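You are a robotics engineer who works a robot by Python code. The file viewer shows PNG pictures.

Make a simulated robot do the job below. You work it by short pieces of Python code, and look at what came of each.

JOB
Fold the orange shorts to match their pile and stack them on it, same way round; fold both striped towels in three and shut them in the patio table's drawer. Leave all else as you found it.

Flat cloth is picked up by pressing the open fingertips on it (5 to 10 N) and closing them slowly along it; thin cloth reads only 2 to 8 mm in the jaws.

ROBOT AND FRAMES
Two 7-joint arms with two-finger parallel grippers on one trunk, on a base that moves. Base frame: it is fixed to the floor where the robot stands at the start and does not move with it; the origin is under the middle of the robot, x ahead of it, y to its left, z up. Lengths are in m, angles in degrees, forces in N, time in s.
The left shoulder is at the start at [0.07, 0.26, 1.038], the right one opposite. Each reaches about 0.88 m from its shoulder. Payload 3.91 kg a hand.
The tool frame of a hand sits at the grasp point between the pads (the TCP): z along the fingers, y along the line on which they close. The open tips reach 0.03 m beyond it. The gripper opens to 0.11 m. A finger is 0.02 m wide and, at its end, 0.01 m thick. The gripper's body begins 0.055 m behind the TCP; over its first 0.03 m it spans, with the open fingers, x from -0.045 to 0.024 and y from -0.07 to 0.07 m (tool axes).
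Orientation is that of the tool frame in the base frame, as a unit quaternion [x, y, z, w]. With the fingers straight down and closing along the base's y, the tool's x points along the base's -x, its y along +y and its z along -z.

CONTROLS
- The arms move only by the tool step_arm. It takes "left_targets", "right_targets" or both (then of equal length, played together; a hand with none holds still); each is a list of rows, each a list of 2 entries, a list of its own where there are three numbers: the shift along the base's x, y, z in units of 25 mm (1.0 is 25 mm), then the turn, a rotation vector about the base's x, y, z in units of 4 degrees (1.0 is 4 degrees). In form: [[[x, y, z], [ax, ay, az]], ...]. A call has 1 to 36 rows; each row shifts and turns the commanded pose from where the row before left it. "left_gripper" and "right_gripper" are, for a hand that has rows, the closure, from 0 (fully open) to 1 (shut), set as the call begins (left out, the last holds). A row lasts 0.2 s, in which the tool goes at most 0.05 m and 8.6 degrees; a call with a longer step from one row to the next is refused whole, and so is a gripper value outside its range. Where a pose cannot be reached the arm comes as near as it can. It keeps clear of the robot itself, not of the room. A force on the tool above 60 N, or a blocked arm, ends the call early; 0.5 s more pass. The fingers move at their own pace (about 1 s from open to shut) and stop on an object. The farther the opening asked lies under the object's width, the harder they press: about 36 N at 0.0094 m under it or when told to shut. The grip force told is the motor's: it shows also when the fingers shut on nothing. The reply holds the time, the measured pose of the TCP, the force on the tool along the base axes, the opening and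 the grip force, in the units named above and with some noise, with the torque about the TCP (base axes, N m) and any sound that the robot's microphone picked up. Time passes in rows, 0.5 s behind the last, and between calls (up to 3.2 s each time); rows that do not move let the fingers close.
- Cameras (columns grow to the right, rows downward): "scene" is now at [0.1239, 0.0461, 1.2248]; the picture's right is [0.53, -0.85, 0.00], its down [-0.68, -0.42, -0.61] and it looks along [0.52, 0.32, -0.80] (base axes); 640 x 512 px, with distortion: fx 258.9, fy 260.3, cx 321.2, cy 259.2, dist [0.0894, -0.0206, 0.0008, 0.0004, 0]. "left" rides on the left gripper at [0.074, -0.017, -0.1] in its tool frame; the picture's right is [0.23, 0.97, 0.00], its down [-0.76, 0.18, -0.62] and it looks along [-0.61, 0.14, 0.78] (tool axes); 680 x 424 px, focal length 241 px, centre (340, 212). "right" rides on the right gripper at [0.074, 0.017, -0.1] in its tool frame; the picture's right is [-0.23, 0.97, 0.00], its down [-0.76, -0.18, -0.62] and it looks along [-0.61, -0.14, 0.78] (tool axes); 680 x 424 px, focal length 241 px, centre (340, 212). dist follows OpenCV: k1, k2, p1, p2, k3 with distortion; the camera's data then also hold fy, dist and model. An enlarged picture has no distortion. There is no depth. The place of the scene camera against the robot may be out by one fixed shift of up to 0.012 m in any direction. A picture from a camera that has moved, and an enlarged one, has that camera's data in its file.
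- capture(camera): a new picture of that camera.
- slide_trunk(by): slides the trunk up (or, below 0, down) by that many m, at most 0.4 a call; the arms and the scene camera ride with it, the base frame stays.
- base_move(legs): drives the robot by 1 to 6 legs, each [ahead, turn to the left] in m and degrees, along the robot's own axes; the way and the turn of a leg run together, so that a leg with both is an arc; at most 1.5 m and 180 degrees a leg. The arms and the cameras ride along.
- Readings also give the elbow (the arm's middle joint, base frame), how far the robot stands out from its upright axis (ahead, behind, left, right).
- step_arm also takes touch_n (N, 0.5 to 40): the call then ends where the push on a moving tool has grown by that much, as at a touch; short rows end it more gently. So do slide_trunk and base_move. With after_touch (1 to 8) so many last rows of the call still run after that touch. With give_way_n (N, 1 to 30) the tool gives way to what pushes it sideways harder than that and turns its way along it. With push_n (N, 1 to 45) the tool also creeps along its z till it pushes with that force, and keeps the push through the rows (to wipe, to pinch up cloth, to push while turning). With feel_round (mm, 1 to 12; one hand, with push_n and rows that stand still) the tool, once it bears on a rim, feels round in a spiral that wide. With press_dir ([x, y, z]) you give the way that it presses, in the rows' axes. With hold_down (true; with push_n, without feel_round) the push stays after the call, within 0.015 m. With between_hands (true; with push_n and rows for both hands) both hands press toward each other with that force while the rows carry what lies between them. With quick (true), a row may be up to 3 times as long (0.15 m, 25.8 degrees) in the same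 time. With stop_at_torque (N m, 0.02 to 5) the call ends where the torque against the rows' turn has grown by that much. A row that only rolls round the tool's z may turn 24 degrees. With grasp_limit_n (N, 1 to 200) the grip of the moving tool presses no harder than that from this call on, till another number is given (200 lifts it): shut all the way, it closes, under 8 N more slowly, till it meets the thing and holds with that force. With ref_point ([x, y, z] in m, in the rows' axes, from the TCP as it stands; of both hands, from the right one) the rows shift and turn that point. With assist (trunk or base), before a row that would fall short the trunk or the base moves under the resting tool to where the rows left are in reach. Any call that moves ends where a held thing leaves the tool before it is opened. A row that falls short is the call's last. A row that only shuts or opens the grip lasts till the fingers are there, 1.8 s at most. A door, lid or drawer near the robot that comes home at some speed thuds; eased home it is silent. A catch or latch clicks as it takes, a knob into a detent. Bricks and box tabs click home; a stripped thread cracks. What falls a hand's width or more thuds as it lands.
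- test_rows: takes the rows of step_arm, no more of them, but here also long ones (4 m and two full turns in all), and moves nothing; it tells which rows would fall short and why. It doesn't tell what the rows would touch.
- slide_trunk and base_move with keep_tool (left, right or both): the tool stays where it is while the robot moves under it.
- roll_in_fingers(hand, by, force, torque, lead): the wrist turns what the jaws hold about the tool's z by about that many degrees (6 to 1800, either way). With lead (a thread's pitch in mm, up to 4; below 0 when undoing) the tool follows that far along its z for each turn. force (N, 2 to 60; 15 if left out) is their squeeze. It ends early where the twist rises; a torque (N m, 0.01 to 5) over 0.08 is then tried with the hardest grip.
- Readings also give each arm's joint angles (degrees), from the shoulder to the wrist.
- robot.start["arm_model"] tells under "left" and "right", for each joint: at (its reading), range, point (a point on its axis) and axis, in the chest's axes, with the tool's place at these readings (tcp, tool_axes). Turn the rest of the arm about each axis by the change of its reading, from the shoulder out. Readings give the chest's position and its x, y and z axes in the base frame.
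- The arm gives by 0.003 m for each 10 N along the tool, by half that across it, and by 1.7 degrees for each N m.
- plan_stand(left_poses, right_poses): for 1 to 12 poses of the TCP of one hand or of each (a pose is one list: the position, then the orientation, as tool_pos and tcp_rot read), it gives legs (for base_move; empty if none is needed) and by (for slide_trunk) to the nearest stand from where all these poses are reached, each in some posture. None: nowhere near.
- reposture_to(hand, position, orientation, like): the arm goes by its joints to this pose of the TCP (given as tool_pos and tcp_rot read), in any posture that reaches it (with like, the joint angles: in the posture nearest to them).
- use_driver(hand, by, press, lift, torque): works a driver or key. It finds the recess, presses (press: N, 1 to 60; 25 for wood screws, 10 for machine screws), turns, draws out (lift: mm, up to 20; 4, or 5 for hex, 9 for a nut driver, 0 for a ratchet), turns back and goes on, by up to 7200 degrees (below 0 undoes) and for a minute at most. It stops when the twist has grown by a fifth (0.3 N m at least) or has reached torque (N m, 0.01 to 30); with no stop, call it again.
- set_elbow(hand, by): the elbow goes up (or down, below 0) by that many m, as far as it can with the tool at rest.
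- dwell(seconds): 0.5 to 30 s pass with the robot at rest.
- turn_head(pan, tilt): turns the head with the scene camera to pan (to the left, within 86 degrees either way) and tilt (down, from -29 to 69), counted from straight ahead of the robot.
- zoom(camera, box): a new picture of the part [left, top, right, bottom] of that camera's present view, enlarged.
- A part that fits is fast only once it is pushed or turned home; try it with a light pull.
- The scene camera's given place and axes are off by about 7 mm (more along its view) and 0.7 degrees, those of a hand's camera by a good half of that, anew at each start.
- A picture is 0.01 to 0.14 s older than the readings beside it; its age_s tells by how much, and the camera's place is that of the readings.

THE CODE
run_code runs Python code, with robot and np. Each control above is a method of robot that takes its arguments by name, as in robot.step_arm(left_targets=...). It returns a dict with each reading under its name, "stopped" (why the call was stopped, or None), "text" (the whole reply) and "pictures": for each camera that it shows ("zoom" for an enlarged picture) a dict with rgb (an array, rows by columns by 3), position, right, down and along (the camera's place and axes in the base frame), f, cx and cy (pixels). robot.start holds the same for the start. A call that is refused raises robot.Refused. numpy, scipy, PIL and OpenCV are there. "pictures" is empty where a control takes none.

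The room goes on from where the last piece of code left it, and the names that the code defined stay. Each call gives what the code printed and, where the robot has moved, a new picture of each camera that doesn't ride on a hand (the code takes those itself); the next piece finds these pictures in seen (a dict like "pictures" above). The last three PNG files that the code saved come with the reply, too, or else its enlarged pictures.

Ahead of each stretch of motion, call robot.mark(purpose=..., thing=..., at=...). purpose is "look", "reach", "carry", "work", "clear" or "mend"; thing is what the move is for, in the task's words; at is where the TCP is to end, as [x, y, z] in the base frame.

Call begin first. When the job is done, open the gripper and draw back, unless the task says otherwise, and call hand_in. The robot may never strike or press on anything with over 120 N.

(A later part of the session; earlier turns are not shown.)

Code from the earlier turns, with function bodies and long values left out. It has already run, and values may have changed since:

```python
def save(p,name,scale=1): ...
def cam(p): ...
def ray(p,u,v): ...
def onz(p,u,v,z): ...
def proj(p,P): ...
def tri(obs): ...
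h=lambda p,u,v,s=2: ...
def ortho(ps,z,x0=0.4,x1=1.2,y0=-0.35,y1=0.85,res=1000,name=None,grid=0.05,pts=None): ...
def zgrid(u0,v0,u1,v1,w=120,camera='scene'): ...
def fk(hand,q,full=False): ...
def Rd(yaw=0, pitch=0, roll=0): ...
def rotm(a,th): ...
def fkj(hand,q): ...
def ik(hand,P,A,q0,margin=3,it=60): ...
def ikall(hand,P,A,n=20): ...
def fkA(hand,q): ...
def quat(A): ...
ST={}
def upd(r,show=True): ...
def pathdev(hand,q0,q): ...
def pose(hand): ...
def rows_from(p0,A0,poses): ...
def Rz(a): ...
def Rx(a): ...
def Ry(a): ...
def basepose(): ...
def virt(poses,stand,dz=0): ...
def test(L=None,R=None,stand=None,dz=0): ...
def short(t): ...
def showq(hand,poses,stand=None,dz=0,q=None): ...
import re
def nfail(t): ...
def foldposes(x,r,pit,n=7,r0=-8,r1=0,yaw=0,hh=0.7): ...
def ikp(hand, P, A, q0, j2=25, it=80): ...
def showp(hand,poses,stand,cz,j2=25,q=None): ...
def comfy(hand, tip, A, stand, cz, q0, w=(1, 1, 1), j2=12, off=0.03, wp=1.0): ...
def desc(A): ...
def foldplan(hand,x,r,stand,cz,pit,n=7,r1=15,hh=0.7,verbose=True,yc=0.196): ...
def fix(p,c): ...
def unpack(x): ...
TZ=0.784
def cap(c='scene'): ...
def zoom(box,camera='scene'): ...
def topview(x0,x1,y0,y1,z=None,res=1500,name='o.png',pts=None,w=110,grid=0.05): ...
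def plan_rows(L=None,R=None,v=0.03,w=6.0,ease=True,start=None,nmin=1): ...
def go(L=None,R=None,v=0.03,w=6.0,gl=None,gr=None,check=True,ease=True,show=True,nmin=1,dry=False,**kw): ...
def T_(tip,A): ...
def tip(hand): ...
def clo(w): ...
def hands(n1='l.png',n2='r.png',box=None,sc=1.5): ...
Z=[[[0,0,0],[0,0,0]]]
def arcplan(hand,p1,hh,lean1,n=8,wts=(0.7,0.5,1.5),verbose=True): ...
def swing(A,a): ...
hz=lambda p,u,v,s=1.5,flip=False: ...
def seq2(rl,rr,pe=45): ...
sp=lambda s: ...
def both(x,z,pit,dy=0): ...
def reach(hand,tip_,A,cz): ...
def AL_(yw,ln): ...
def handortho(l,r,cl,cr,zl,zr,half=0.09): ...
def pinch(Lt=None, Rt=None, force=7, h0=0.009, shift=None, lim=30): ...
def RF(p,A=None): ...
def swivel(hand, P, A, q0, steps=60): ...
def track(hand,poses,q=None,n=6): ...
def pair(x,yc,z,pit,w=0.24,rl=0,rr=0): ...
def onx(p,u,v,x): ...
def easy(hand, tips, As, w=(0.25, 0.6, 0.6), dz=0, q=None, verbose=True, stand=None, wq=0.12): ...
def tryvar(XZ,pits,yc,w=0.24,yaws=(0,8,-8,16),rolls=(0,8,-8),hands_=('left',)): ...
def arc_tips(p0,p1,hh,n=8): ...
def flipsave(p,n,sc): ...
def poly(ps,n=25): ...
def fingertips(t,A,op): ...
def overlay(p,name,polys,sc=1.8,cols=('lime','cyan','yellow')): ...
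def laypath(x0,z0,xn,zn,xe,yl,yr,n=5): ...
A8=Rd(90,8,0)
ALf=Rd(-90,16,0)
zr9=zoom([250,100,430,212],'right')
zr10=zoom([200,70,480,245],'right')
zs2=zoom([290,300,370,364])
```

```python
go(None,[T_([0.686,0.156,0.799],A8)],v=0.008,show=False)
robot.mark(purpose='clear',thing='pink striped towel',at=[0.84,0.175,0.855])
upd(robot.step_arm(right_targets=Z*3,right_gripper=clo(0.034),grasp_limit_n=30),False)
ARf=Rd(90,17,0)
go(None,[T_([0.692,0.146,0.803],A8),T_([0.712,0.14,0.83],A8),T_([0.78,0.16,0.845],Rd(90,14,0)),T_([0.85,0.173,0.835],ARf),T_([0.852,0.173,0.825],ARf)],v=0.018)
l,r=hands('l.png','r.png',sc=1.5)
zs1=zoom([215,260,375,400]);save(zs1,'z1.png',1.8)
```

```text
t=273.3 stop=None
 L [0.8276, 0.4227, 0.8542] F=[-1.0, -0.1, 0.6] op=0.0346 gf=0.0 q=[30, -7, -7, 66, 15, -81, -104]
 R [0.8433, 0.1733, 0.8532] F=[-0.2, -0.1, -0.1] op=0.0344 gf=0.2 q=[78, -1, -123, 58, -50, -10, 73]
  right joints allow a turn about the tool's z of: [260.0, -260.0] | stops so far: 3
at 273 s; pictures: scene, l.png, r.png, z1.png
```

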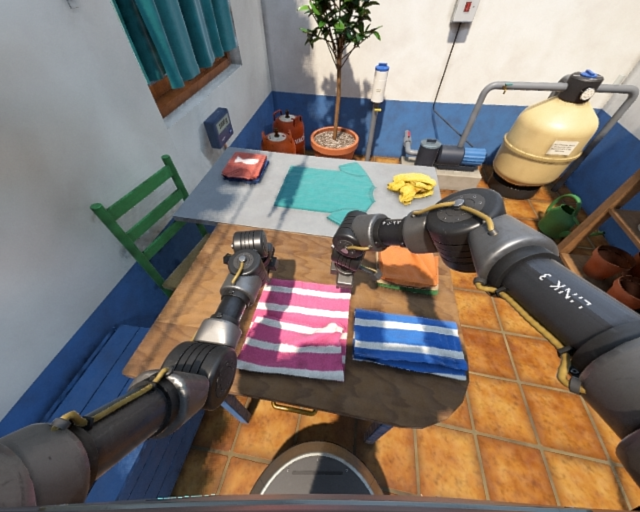

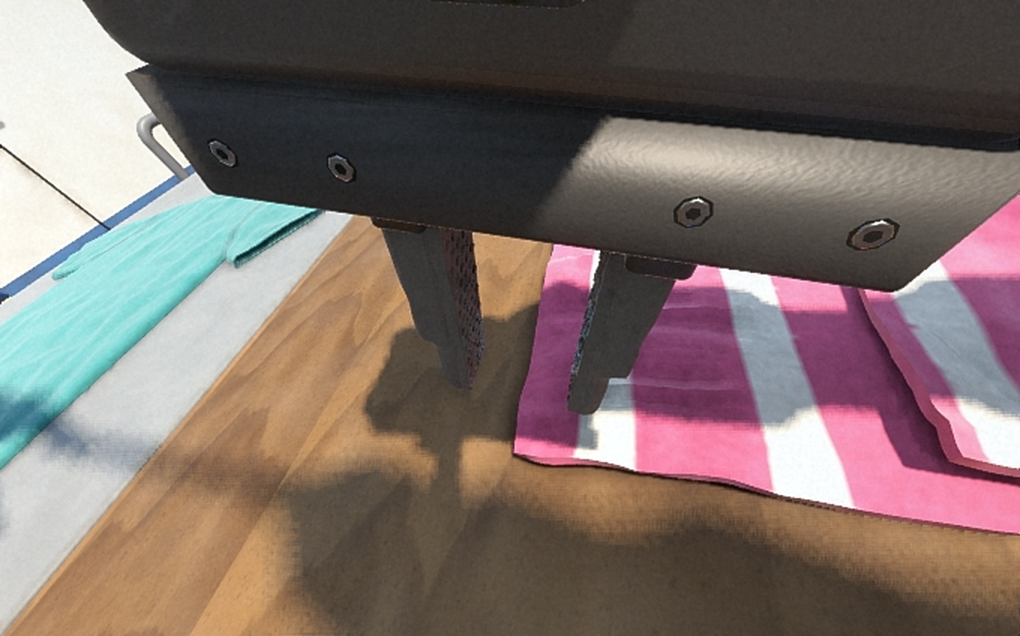

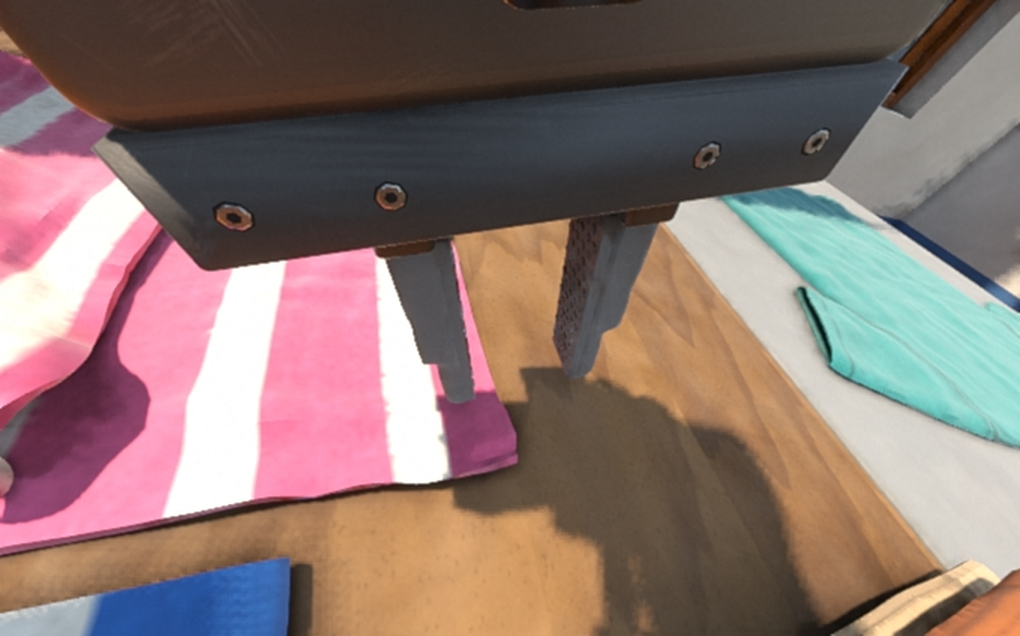

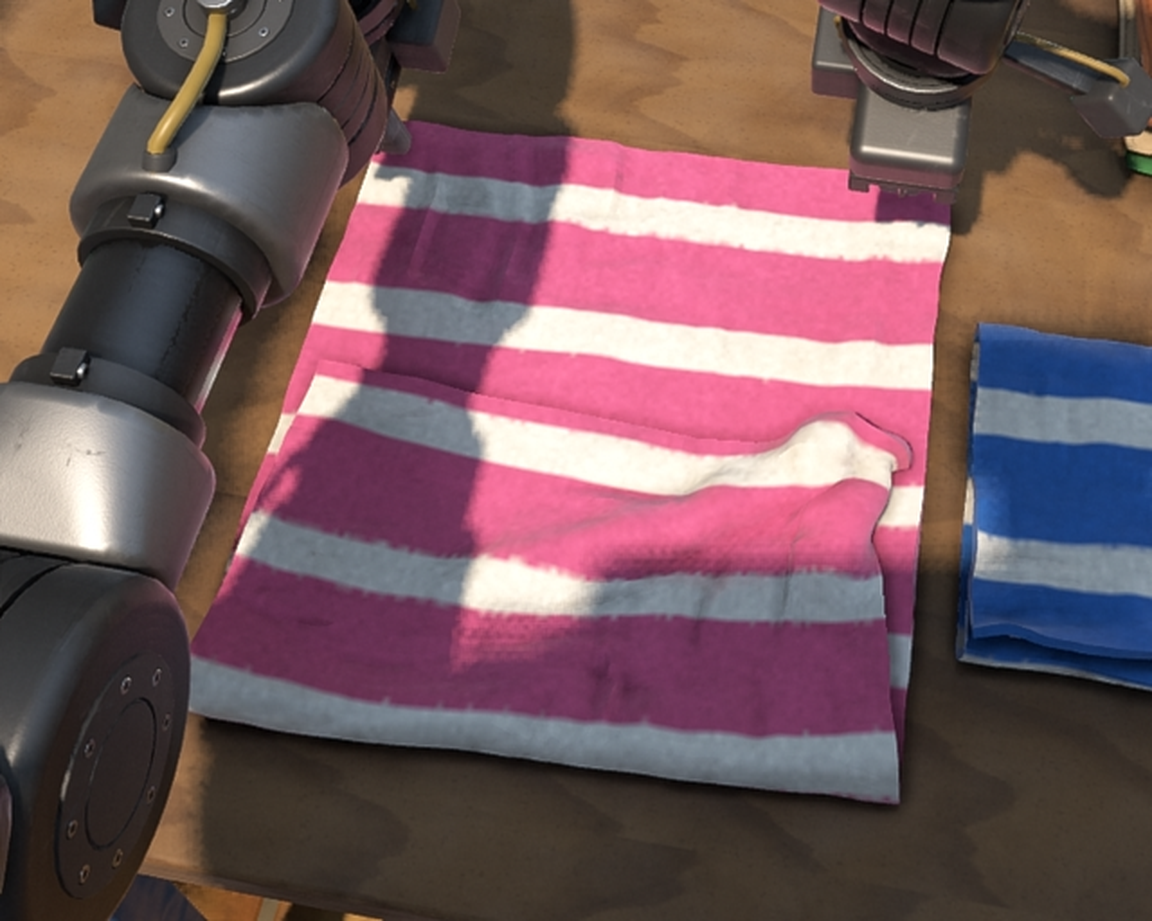

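```python
zr9=zoom([560,130,680,380],'right');flipsave(zr9,'r2.png',1.8)
zs2=zoom([305,305,355,345]);save(zs2,'z2.png',1.6)
for nm,(u,v) in dict(creaseR=(898,802),creaseM=(600,768),creaseL=(192,712),hemM=(600,420),hemL=(320,360),hemR=(740,440),farM=(620,143),farR=(845,171)).items(): print(nm,onz(*h(zs1,u,v,1.8),0.790).round(4))
print('L corner',onz(*hz(l,514,454,1.5,True),0.787),onz(*hz(l,522,395,1.5,True),0.787),onz(*hz(l,535,335,1.5,True),0.787))
print('R corner',onz(*hz(r,517,461,1.5,True),0.787),onz(*hz(r,505,408,1.5,True),0.787),onz(*hz(r,485,360,1.5,True),0.787))
```

```text
creaseR [0.5595 0.1425 0.79  ]
creaseM [0.5531 0.2619 0.79  ]
creaseL [0.5479 0.4307 0.79  ]
hemM [0.7012 0.2938 0.79  ]
hemL [0.7097 0.4289 0.79  ]
hemR [0.7019 0.2292 0.79  ]
farM [0.8534 0.316  0.79  ]
farR [0.8553 0.2001 0.79  ]
L corner [0.8425 0.4377 0.787 ] [0.8453 0.4082 0.787 ] [0.846  0.3702 0.787 ]
R corner [0.8613 0.1533 0.787 ] [0.8617 0.1795 0.787 ] [0.8569 0.2084 0.787 ]
at 273 s; pictures: r2.png, z2.png
```

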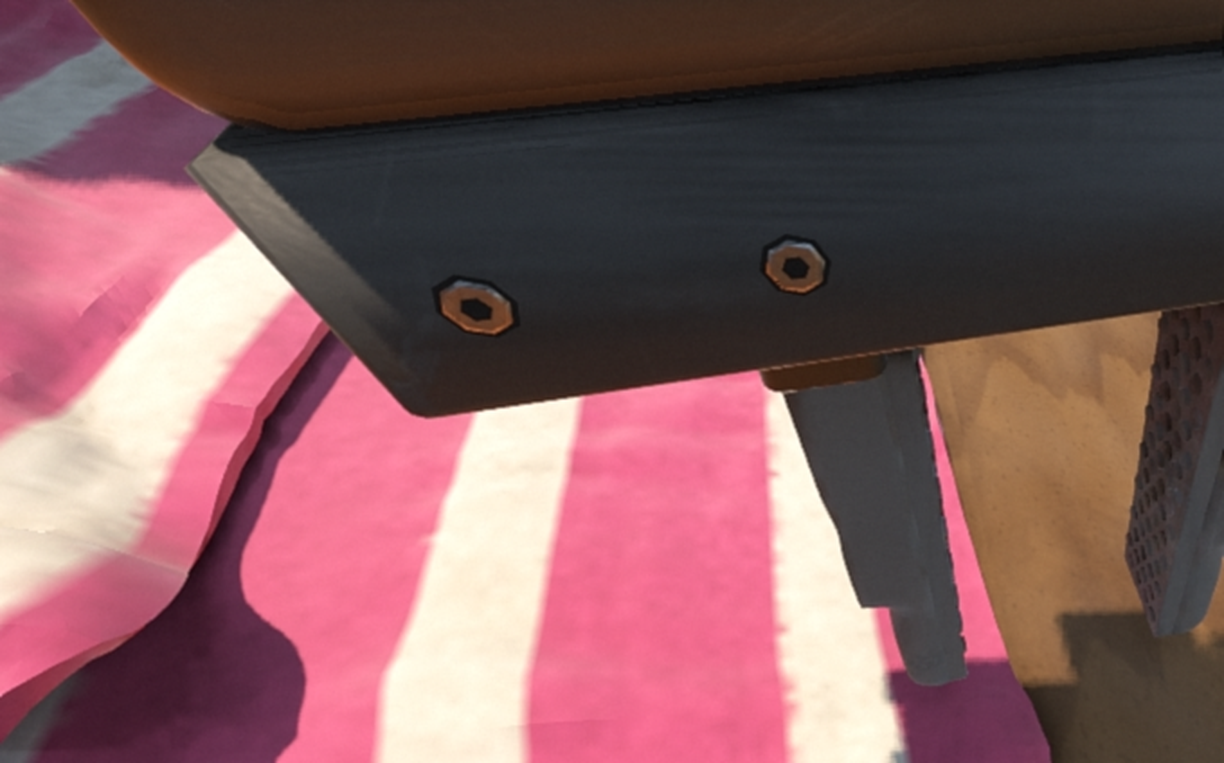

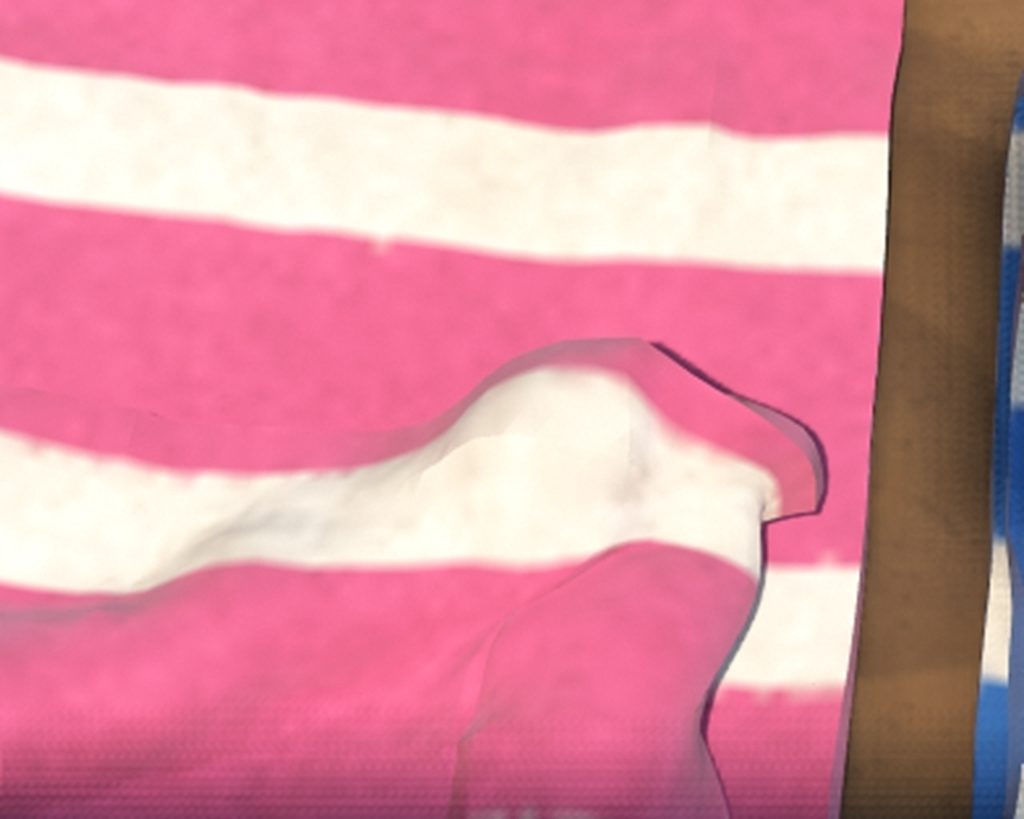

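```python
print(tri([hz(zr9,130,635,1.8,True),h(zs2,645,342,1.6)]))
pL=np.array([0.8355,0.418,0.785]);pR=np.array([0.8525,0.172,0.785])
for p in(4,7,10):
    print(p,short(test([T_(pL+[0,0,0.02],Rd(-90,p,0)),T_(pL,Rd(-90,p,0))],[T_(pR+[0,0,0.02],Rd(90,p,0)),T_(pR,Rd(90,p,0))])))
    print([ (q.round(0)) for q,e,el in track('left',[T_(pL,Rd(-90,p,0))])],[ (q.round(0)) for q,e,el in track('right',[T_(pR,Rd(90,p,0))])])
```

```text
(array([0.7115, 0.183 , 0.8173]), [0.0033, 0.0033])
4 every row is in reach
[array([  41.,   -8.,   -6.,   41.,   13.,  -78., -102.])] [array([  68.,  -15., -139.,   18.,  -50.,   26.,   62.])]
7 every row is in reach
[array([  38.,   -8.,   -6.,   46.,   13.,  -78., -102.])] [array([  70.,  -10., -129.,   29.,  -51.,   12.,   61.])]
10 every row is in reach
[array([  35.,   -8.,   -6.,   51.,   14.,  -76., -103.])] [array([  72.,   -7., -126.,   37.,  -49.,    5.,   64.])]
at 273 s; pictures: scene
```

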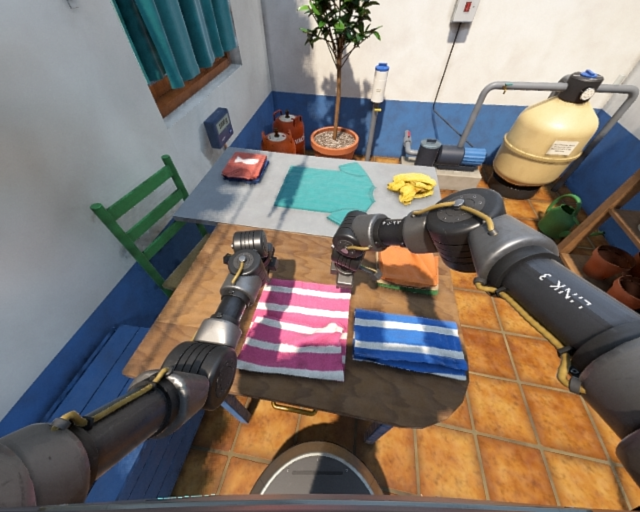

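```python
AL9,AR9=Rd(-90,9,0),Rd(90,9,0)
pL=np.array([0.8365,0.418,0.787]);pR=np.array([0.8535,0.172,0.787])
robot.mark(purpose='reach',thing='pink striped towel',at=(pL+[0,0,0.03]).round(3).tolist())
go([T_(pL+[0,0,0.012],AL9)],[T_(pR+[0,0,0.012],AR9)],v=0.015,show=False)
upd(robot.step_arm(left_targets=Z*4,right_targets=Z*4,push_n=7,press_dir=[0,0,-1]),False);print(tip('left'),ST['left_force'],tip('right'),ST['right_force'])
upd(robot.step_arm(left_targets=Z*6,right_targets=Z*6,left_gripper=1,right_gripper=1,grasp_limit_n=25,push_n=7,press_dir=[0,0,-1]))
zl7,zr7=zoom([230,90,450,228],'left'),zoom([230,90,450,228],'right');flipsave(zl7,'l2.png',1.4);flipsave(zr7,'r2.png',1.4)
```

```text
[0.8366 0.4172 0.7889] [-0.8, -0.1, 2.2] [0.8533 0.172  0.7892] [-0.1, -0.1, 0.0]
t=278.1 stop=None
 L [0.8319, 0.4171, 0.8144] F=[-1.8, 0.5, 7.7] op=0.0 gf=0.0 q=[37, -8, -6, 48, 12, -76, -102]
 R [0.8481, 0.1716, 0.8136] F=[-0.2, -0.7, 6.4] op=0.0 gf=1.8 q=[71, -8, -127, 34, -50, 7, 62]
  left joints allow a turn about the tool's z of: [230.0, -90.0] | right joints allow a turn about the tool's z of: [250.0, -250.0] | stops so far: 3
at 278 s; pictures: scene, l2.png, r2.png
```

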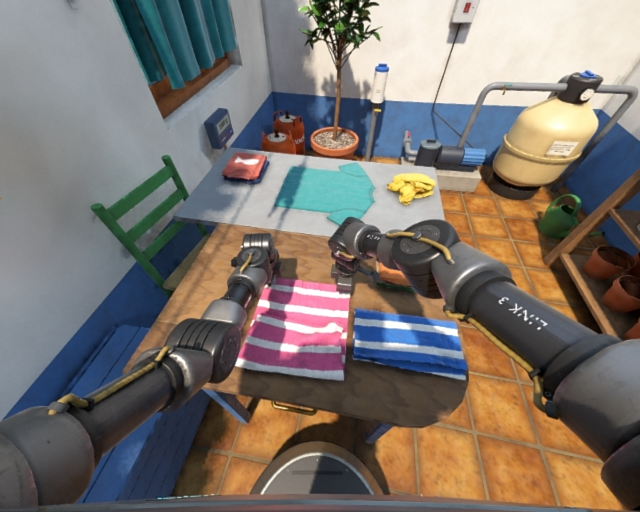

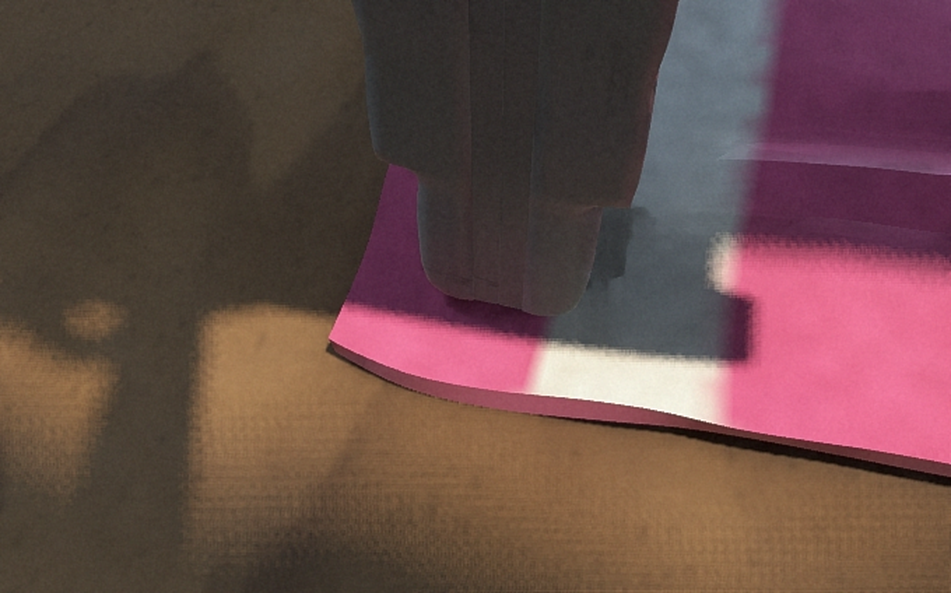

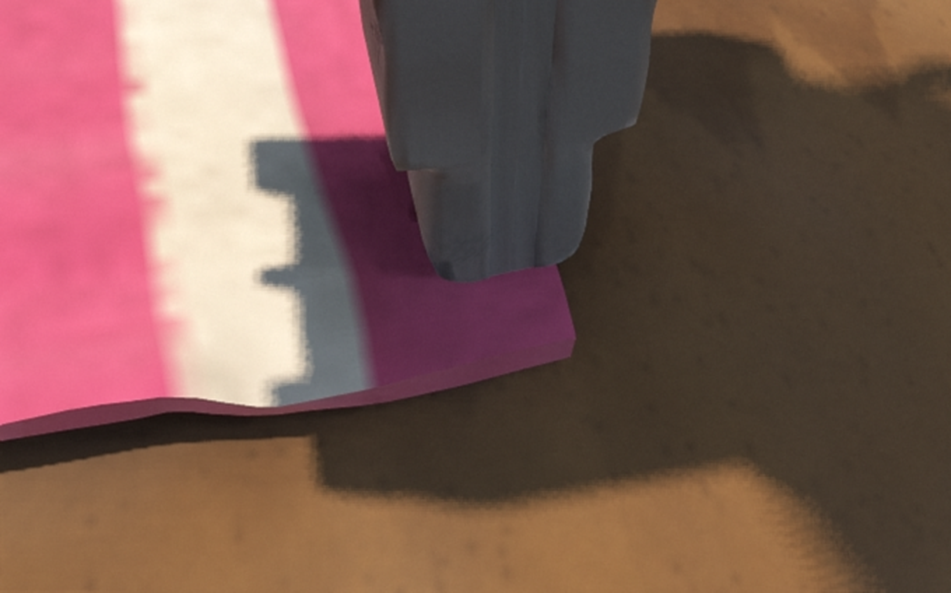

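```python
print(onz(*hz(zl7,330,342,1.4,True),0.787),onz(*hz(zl7,385,170,1.4,True),0.787),onz(*hz(zr7,573,345,1.4,True),0.787))
eL=onz(*hz(zl7,360,265,1.4,True),0.787);print(eL)
robot.mark(purpose='mend',thing='pink striped towel',at=[0.836,0.418,0.816])
pL=np.array([eL[0]-0.009,0.418,0.785]);pR=np.array([0.8525,0.172,0.785])
go([T_(tip('left')+[0,0,0.011],AL9)],[T_(tip('right')+[0,0,0.011],AR9)],v=0.012,show=False)
go([T_(pL+[0,0,0.0105],AL9)],[T_(pR+[0,0,0.0105],AR9)],gl=clo(0.036),gr=clo(0.036),nmin=3,show=False)
go([T_(pL+[0,0,0.0025],AL9)],[T_(pR+[0,0,0.0015],AR9)],v=0.005,show=False)
upd(robot.step_arm(left_targets=Z*4,right_targets=Z*4,push_n=7,press_dir=[0,0,-1]),False);print(tip('left'),ST['left_force'],tip('right'),ST['right_force'])
if min(ST['left_force'][2],ST['right_force'][2])>4.5:
    upd(robot.step_arm(left_targets=Z*6,right_targets=Z*6,left_gripper=1,right_gripper=1,grasp_limit_n=25,push_n=7,press_dir=[0,0,-1]))
zl7,zr7=zoom([230,90,450,228],'left'),zoom([230,90,450,228],'right');flipsave(zl7,'l2.png',1.4);flipsave(zr7,'r2.png',1.4)
```

```text
[0.8529 0.4344 0.787 ] [0.8535 0.4074 0.787 ] [0.8606 0.1537 0.787 ]
[0.8524 0.423  0.787 ]
[0.8435 0.4179 0.7877] [-0.1, 0.6, 6.1] [0.8528 0.1722 0.7867] [0.7, -0.4, 6.1]
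t=288.2 stop=None
 L [0.8385, 0.4179, 0.8147] F=[-1.0, 0.7, 7.2] op=0.0 gf=0.0 q=[38, -8, -6, 45, 11, -75, -101]
 R [0.8473, 0.1717, 0.8135] F=[-0.3, -0.4, 5.8] op=0.0 gf=25.2 q=[71, -8, -126, 34, -50, 6, 62]
  left joints allow a turn about the tool's z of: [220.0, -360.0] | right joints allow a turn about the tool's z of: [250.0, -250.0] | stops so far: 3
at 288 s; pictures: scene, l2.png, r2.png
```

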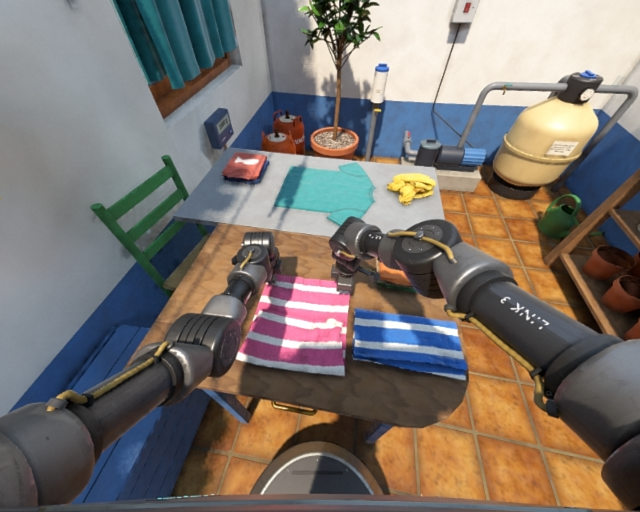

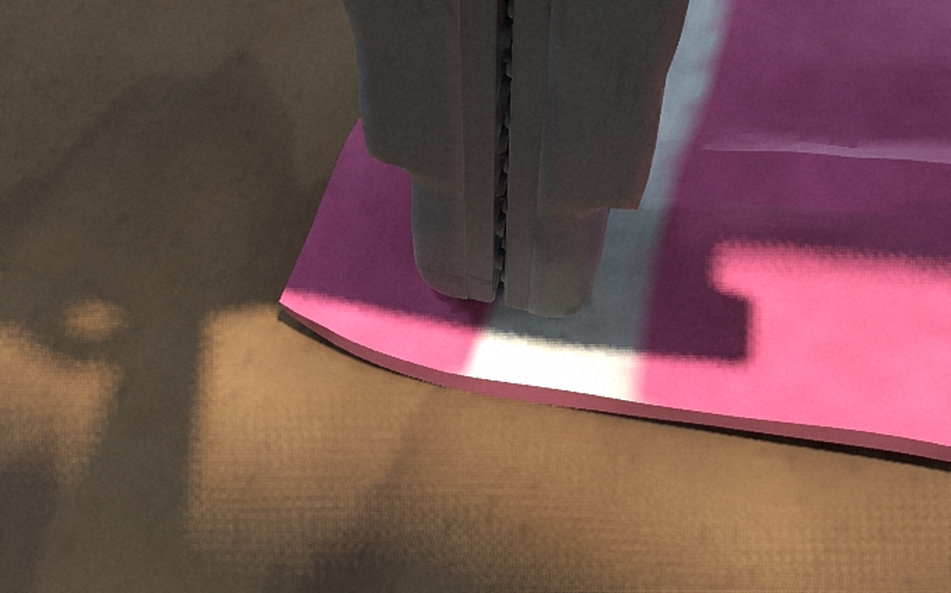

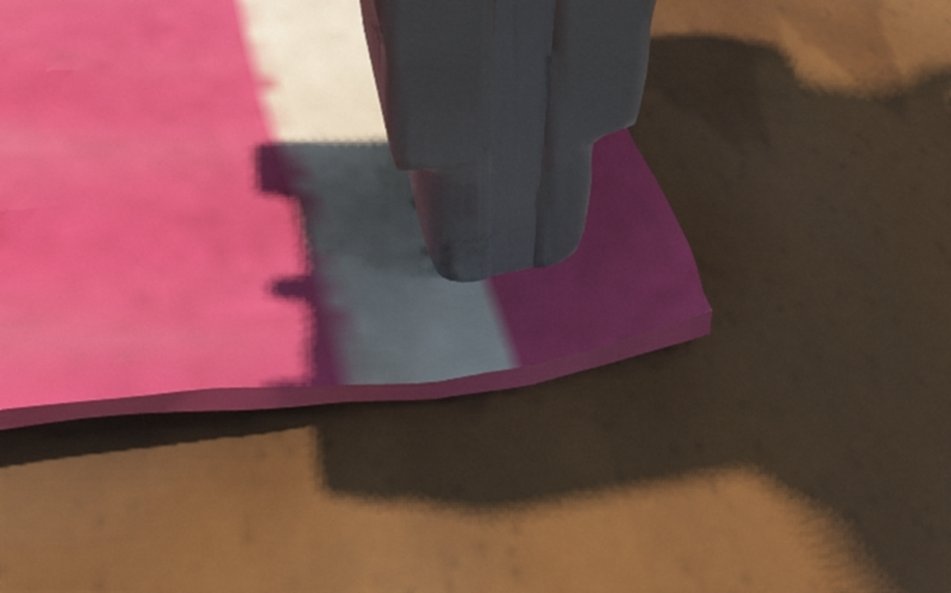

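```python
import linecache
ks=sorted([k for k in linecache.cache if re.match(r'code\d+$',k)],key=lambda k:int(k[4:]))
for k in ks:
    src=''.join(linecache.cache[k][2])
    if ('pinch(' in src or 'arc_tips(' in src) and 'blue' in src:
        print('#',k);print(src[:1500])
print(onz(*hz(zl7,280,308,1.4,True),0.787),onz(*hz(zl7,340,170,1.4,True),0.787),onz(*hz(zr7,710,322,1.4,True),0.787),onz(*hz(zr7,660,185,1.4,True),0.787))
```

```text
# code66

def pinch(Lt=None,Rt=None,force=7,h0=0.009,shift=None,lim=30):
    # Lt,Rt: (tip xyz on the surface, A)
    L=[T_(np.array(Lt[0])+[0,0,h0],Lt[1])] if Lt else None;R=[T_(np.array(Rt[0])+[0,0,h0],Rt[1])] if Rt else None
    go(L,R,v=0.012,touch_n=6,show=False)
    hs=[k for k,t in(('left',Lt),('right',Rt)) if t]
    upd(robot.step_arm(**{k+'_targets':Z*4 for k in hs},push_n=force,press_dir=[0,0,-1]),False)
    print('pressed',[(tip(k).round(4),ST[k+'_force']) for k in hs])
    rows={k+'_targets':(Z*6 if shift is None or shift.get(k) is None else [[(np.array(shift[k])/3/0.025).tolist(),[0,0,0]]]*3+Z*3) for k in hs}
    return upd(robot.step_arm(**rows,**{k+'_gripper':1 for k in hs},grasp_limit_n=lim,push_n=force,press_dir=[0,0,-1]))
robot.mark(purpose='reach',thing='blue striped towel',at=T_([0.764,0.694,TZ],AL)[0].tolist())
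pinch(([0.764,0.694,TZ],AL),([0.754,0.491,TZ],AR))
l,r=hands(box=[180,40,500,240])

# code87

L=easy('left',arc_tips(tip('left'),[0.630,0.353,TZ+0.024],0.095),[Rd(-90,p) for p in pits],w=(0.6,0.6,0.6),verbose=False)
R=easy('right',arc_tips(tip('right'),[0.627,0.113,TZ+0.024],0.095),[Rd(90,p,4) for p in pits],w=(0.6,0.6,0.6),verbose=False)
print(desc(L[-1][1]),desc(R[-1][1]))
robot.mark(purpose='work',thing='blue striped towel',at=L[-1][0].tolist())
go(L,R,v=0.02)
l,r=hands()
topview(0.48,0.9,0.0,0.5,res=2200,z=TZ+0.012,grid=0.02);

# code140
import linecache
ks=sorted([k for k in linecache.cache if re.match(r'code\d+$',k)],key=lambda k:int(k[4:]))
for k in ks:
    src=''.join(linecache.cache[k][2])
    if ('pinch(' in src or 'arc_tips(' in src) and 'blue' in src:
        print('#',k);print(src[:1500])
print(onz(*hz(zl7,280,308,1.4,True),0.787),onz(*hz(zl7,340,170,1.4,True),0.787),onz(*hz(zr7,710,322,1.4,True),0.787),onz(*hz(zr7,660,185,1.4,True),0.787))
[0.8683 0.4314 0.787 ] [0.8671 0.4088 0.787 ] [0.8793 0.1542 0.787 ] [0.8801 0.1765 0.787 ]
at 288 s; pictures: none, as the robot has not moved
```

```python
c,hd=basepose();d=0.042*np.array([np.cos(np.radians(hd)),np.sin(np.radians(hd)),0])
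AL0,AR0=Rd(-90,-1,0),Rd(90,-1,8)
pL=np.array([0.8585,0.413,TZ]);pR=np.array([0.8705,0.174,TZ])
print(short(test([T_(pL+[0,0,0.02],AL0),T_(pL-[0,0,0.003],AL0)],[T_(pR+[0,0,0.02],AR0),T_(pR-[0,0,0.003],AR0)],(c[0]+d[0],c[1]+d[1],hd))))
robot.mark(purpose='mend',thing='pink striped towel',at=(pL+[0,0,0.03]).round(3).tolist())
go([T_(tip('left')+[0,0,0.012],AL9)],[T_(tip('right')+[0,0,0.012],AR9)],v=0.015,show=False,ease=False)
go([T_(pL-d+[0,0,0.028],AL0)],[T_(pR-d+[0,0,0.028],AR0)],v=0.015,gl=clo(0.034),gr=clo(0.034),show=False)
upd(robot.base_move(legs=[[0.042,0]]));print(basepose(),tip('left'),tip('right'))
zl7,zr7=zoom([230,90,450,228],'left'),zoom([230,90,450,228],'right')
overlay(zl7,'l2.png',[fingertips(pL+[0,0,0.003],AL0,0.034)],1.4);overlay(zr7,'r2.png',[fingertips(pR+[0,0,0.003],AR0,0.034)],1.4)
```

```text
every row is in reach
t=291.6 stop=None
 L [0.8624, 0.4141, 0.8402] F=[0.1, 0.4, -0.4] op=0.034 gf=0.1 q=[40, -8, -9, 48, 13, -89, -99]
 R [0.8733, 0.1703, 0.8396] F=[-0.1, 0.1, -0.1] op=0.034 gf=0.0 q=[74, 1, -118, 44, -52, 13, 60]
  stops so far: 3
(array([0.2597, 0.166 , 1.3374]), np.float64(8.707829465121328)) [0.8619 0.4139 0.8102] [0.8727 0.1744 0.8099]
at 292 s; pictures: scene, l2.png, r2.png
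```

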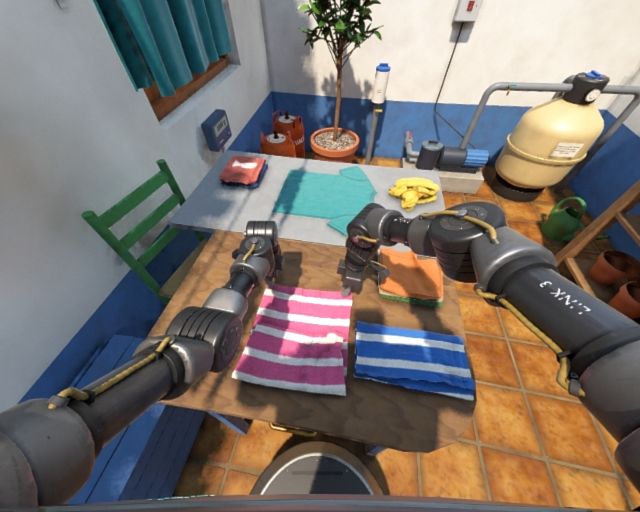

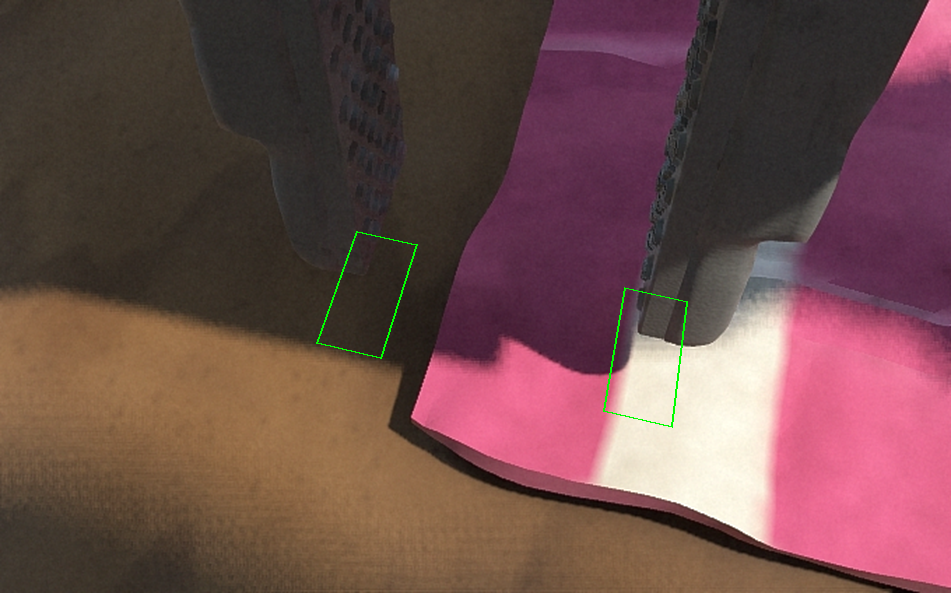

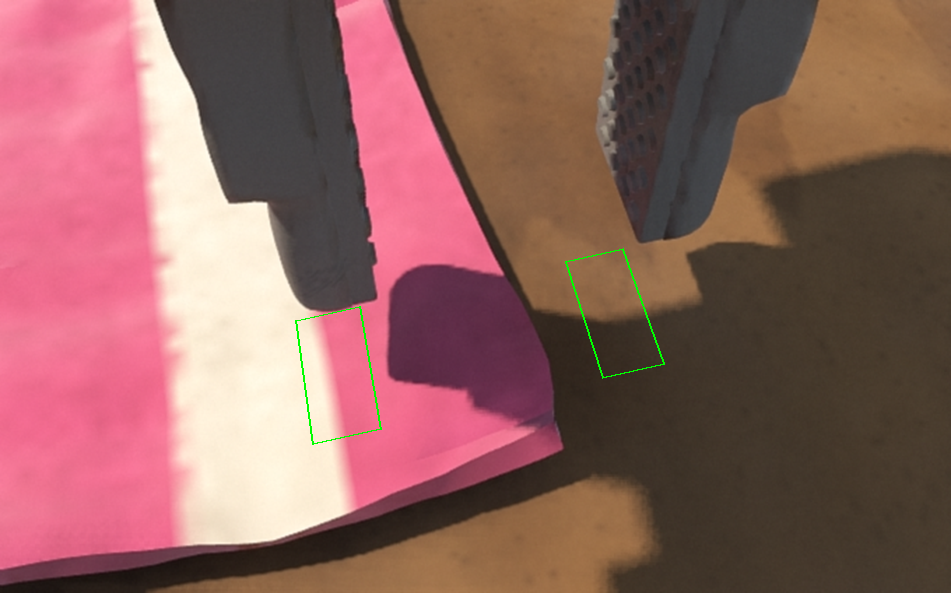

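```python
pL=np.array([0.8625,0.413,TZ]);pR=np.array([0.8700,0.174,TZ])
robot.mark(purpose='reach',thing='pink striped towel',at=(pL+[0,0,0.03]).round(3).tolist())
go([T_(pL+[0,0,0.007],AL0)],[T_(pR+[0,0,0.007],AR0)],v=0.008,show=False)
upd(robot.step_arm(left_targets=Z*5,right_targets=Z*5,push_n=7,press_dir=[0,0,-1]),False);print(tip('left'),ST['left_force'],tip('right'),ST['right_force'])
if min(ST['left_force'][2],ST['right_force'][2])>4.5:
    upd(robot.step_arm(left_targets=Z*6,right_targets=Z*6,left_gripper=1,right_gripper=1,grasp_limit_n=30,push_n=7,press_dir=[0,0,-1]))
zl7,zr7=zoom([230,90,450,228],'left'),zoom([230,90,450,228],'right');flipsave(zl7,'l2.png',1.4);flipsave(zr7,'r2.png',1.4)
topview(0.5,0.95,0.08,0.5,res=2200,z=TZ+0.007,grid=0.02);
```

```text
[0.8604 0.4126 0.7836] [0.0, 0.9, 5.3] [0.8678 0.1734 0.7835] [-0.5, -1.6, 8.2]
t=296.6 stop=None
 L [0.8601, 0.412, 0.8139] F=[-0.2, -1.5, 4.3] op=0.0043 gf=33.4 q=[42, -9, -7, 39, 11, -82, -98]
 R [0.8674, 0.1697, 0.8136] F=[-2.5, 0.2, 7.8] op=0.0036 gf=35.8 q=[71, -2, -120, 37, -50, 16, 57]
  left joints allow a turn about the tool's z of: [130.0, -310.0] | right joints allow a turn about the tool's z of: [250.0, -250.0] | stops so far: 3
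at 297 s; pictures: scene, l2.png, r2.png, o.png
```

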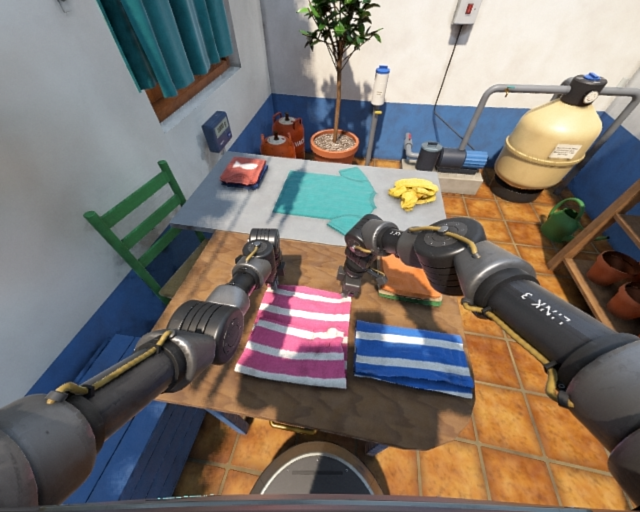

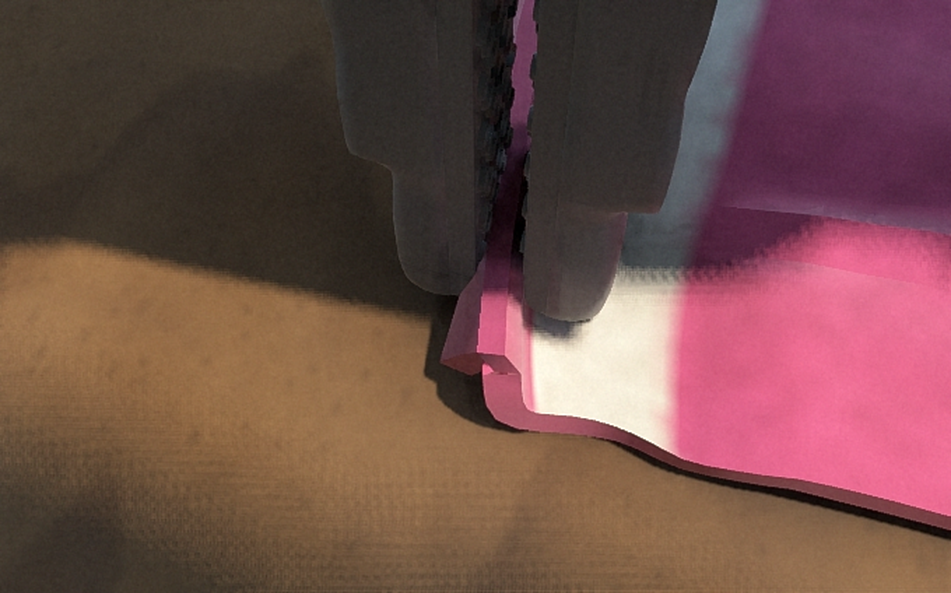

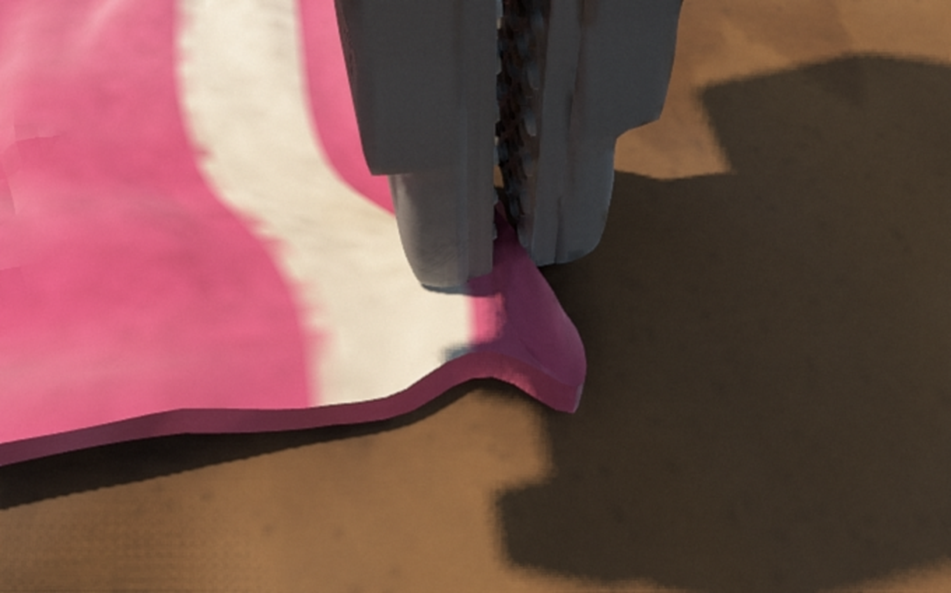

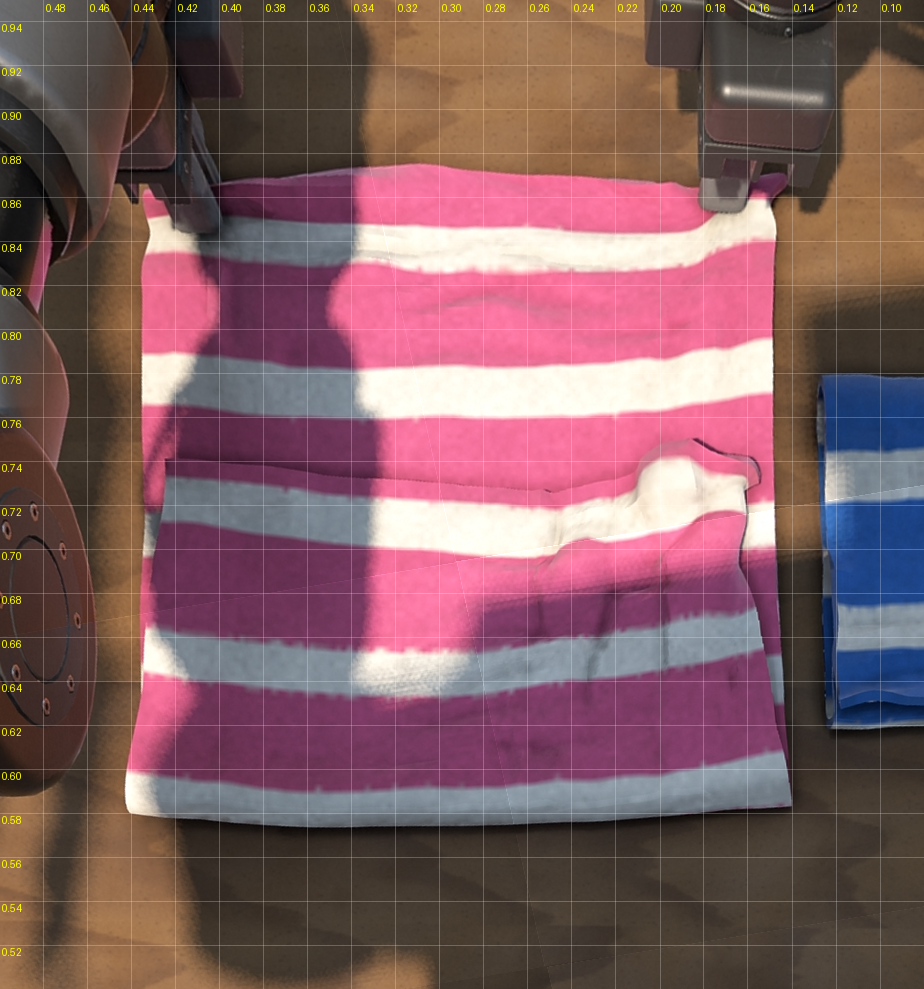

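```python
pits=[5,14,22,27,30,32,34,36]
L=easy('left',arc_tips(tip('left'),[0.624,0.413,TZ+0.026],0.098),[Rd(-90,p) for p in pits],w=(0.6,0.6,0.6))
R=easy('right',arc_tips(tip('right'),[0.624,0.172,TZ+0.026],0.098),[Rd(90,p,4) for p in pits],w=(0.6,0.6,0.6))
t=go(L,R,v=0.02,dry=True)
if 'every row' in t:
    robot.mark(purpose='work',thing='pink striped towel',at=L[-1][0].round(3).tolist())
    go(L,R,v=0.02)
    print(ST['left_elbow'],ST['right_elbow'])
    l,r=hands()
    topview(0.5,0.85,0.08,0.5,res=2200,z=TZ+0.012,grid=0.02);
```

```text
l [0.851 0.412 0.822] [ 33.  -5. -14.  63.   2. -90. -86.] 0.0 lean x   6 y   3 yaw  -91 ytilt   6 [0.52 0.43 1.04]
   l [0.825 0.412 0.857] [ 25.  -3. -13.  83.   2. -94. -87.] 0.0 lean x  14 y   1 yaw  -90 ytilt  14 [0.47 0.43 1.01]
   l [0.787 0.412 0.882] [ 16.  -2. -13. 100.   2. -94. -87.] 0.0 lean x  21 y   0 yaw  -90 ytilt  21 [0.41 0.44 0.98]
   l [0.742 0.412 0.895] [  7.   1. -14. 113.   2. -93. -86.] 0.0 lean x  27 y  -0 yaw  -90 ytilt  27 [0.36 0.44 0.97]
   l [0.697 0.413 0.892] [ -1.   4. -16. 121.   3. -90. -85.] 0.0 lean x  29 y  -0 yaw  -90 ytilt  29 [0.31 0.45 0.96]
   l [0.659 0.413 0.875] [ -8.   7. -17. 125.   3. -84. -83.] 0.0 lean x  31 y  -1 yaw  -90 ytilt  31 [0.25 0.46 0.96]
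   l [0.633 0.413 0.847] [-14.   9. -18. 124.   4. -75. -83.] 0.0 lean x  33 y  -1 yaw  -90 ytilt  33 [0.21 0.47 0.97]
   l [0.624 0.413 0.81 ] [-17.  10. -19. 119.   7. -64. -84.] 0.0 lean x  35 y  -1 yaw  -90 ytilt  35 [0.19 0.48 0.97]
   r [0.858 0.174 0.822] [  76.    1. -118.   54.  -55.    4.   66.] 0.0 lean x   3 y   3 yaw   90 ytilt  -3 [ 0.72 -0.01  1.23]
   r [0.831 0.174 0.857] [  81.    7. -116.   77.  -56.  -14.   80.] 0.0 lean x  12 y   3 yaw   90 ytilt -12 [ 0.73 -0.04  1.26]
   r [0.792 0.173 0.882] [  83.    8. -117.   95.  -61.  -30.   95.] 0.0 lean x  20 y   4 yaw   89 ytilt -20 [ 0.74 -0.05  1.27]
   r [0.745 0.173 0.895] [  83.    4. -119.  107.  -68.  -40.  112.] 0.0 lean x  25 y   4 yaw   89 ytilt -25 [ 0.73 -0.03  1.28]
   r [0.699 0.173 0.892] [  86.   -3. -128.  115.  -68.  -44.  128.] 0.0 lean x  27 y   6 yaw   89 ytilt -27 [0.73 0.02 1.29]
   r [0.66  0.172 0.875] [  82.   -4. -129.  118.  -68.  -50.  132.] 0.0 lean x  25 y  10 yaw   89 ytilt -25 [0.72 0.02 1.27]
   r [0.633 0.172 0.847] [  76.   -4. -131.  117.  -68.  -57.  131.] 0.0 lean x  25 y  12 yaw   89 ytilt -25 [0.71 0.02 1.23]
   r [0.624 0.172 0.81 ] [  68.   -3. -132.  112.  -68.  -65.  128.] 0.0 lean x  28 y  12 yaw   88 ytilt -28 [0.69 0.02 1.18]
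22 rows: every row is in reach
t=302.0 stop=None
 L [0.6079, 0.4138, 0.8318] F=[-1.3, -0.5, 1.1] op=0.0041 gf=32.5 q=[-20, -1, -9, 118, 4, -64, -97]
 R [0.6107, 0.1651, 0.8321] F=[-0.2, 0.9, -0.1] op=0.0032 gf=36.0 q=[67, -3, -131, 111, -68, -66, 127]
  left joints allow a turn about the tool's z of: [200.0, -20.0] | right joints allow a turn about the tool's z of: [280.0, -310.0] | stops so far: 3
[0.188, 0.409, 0.972] [0.694, 0.01, 1.172]
at 302 s; pictures: scene, l.png, r.png, o.png
```

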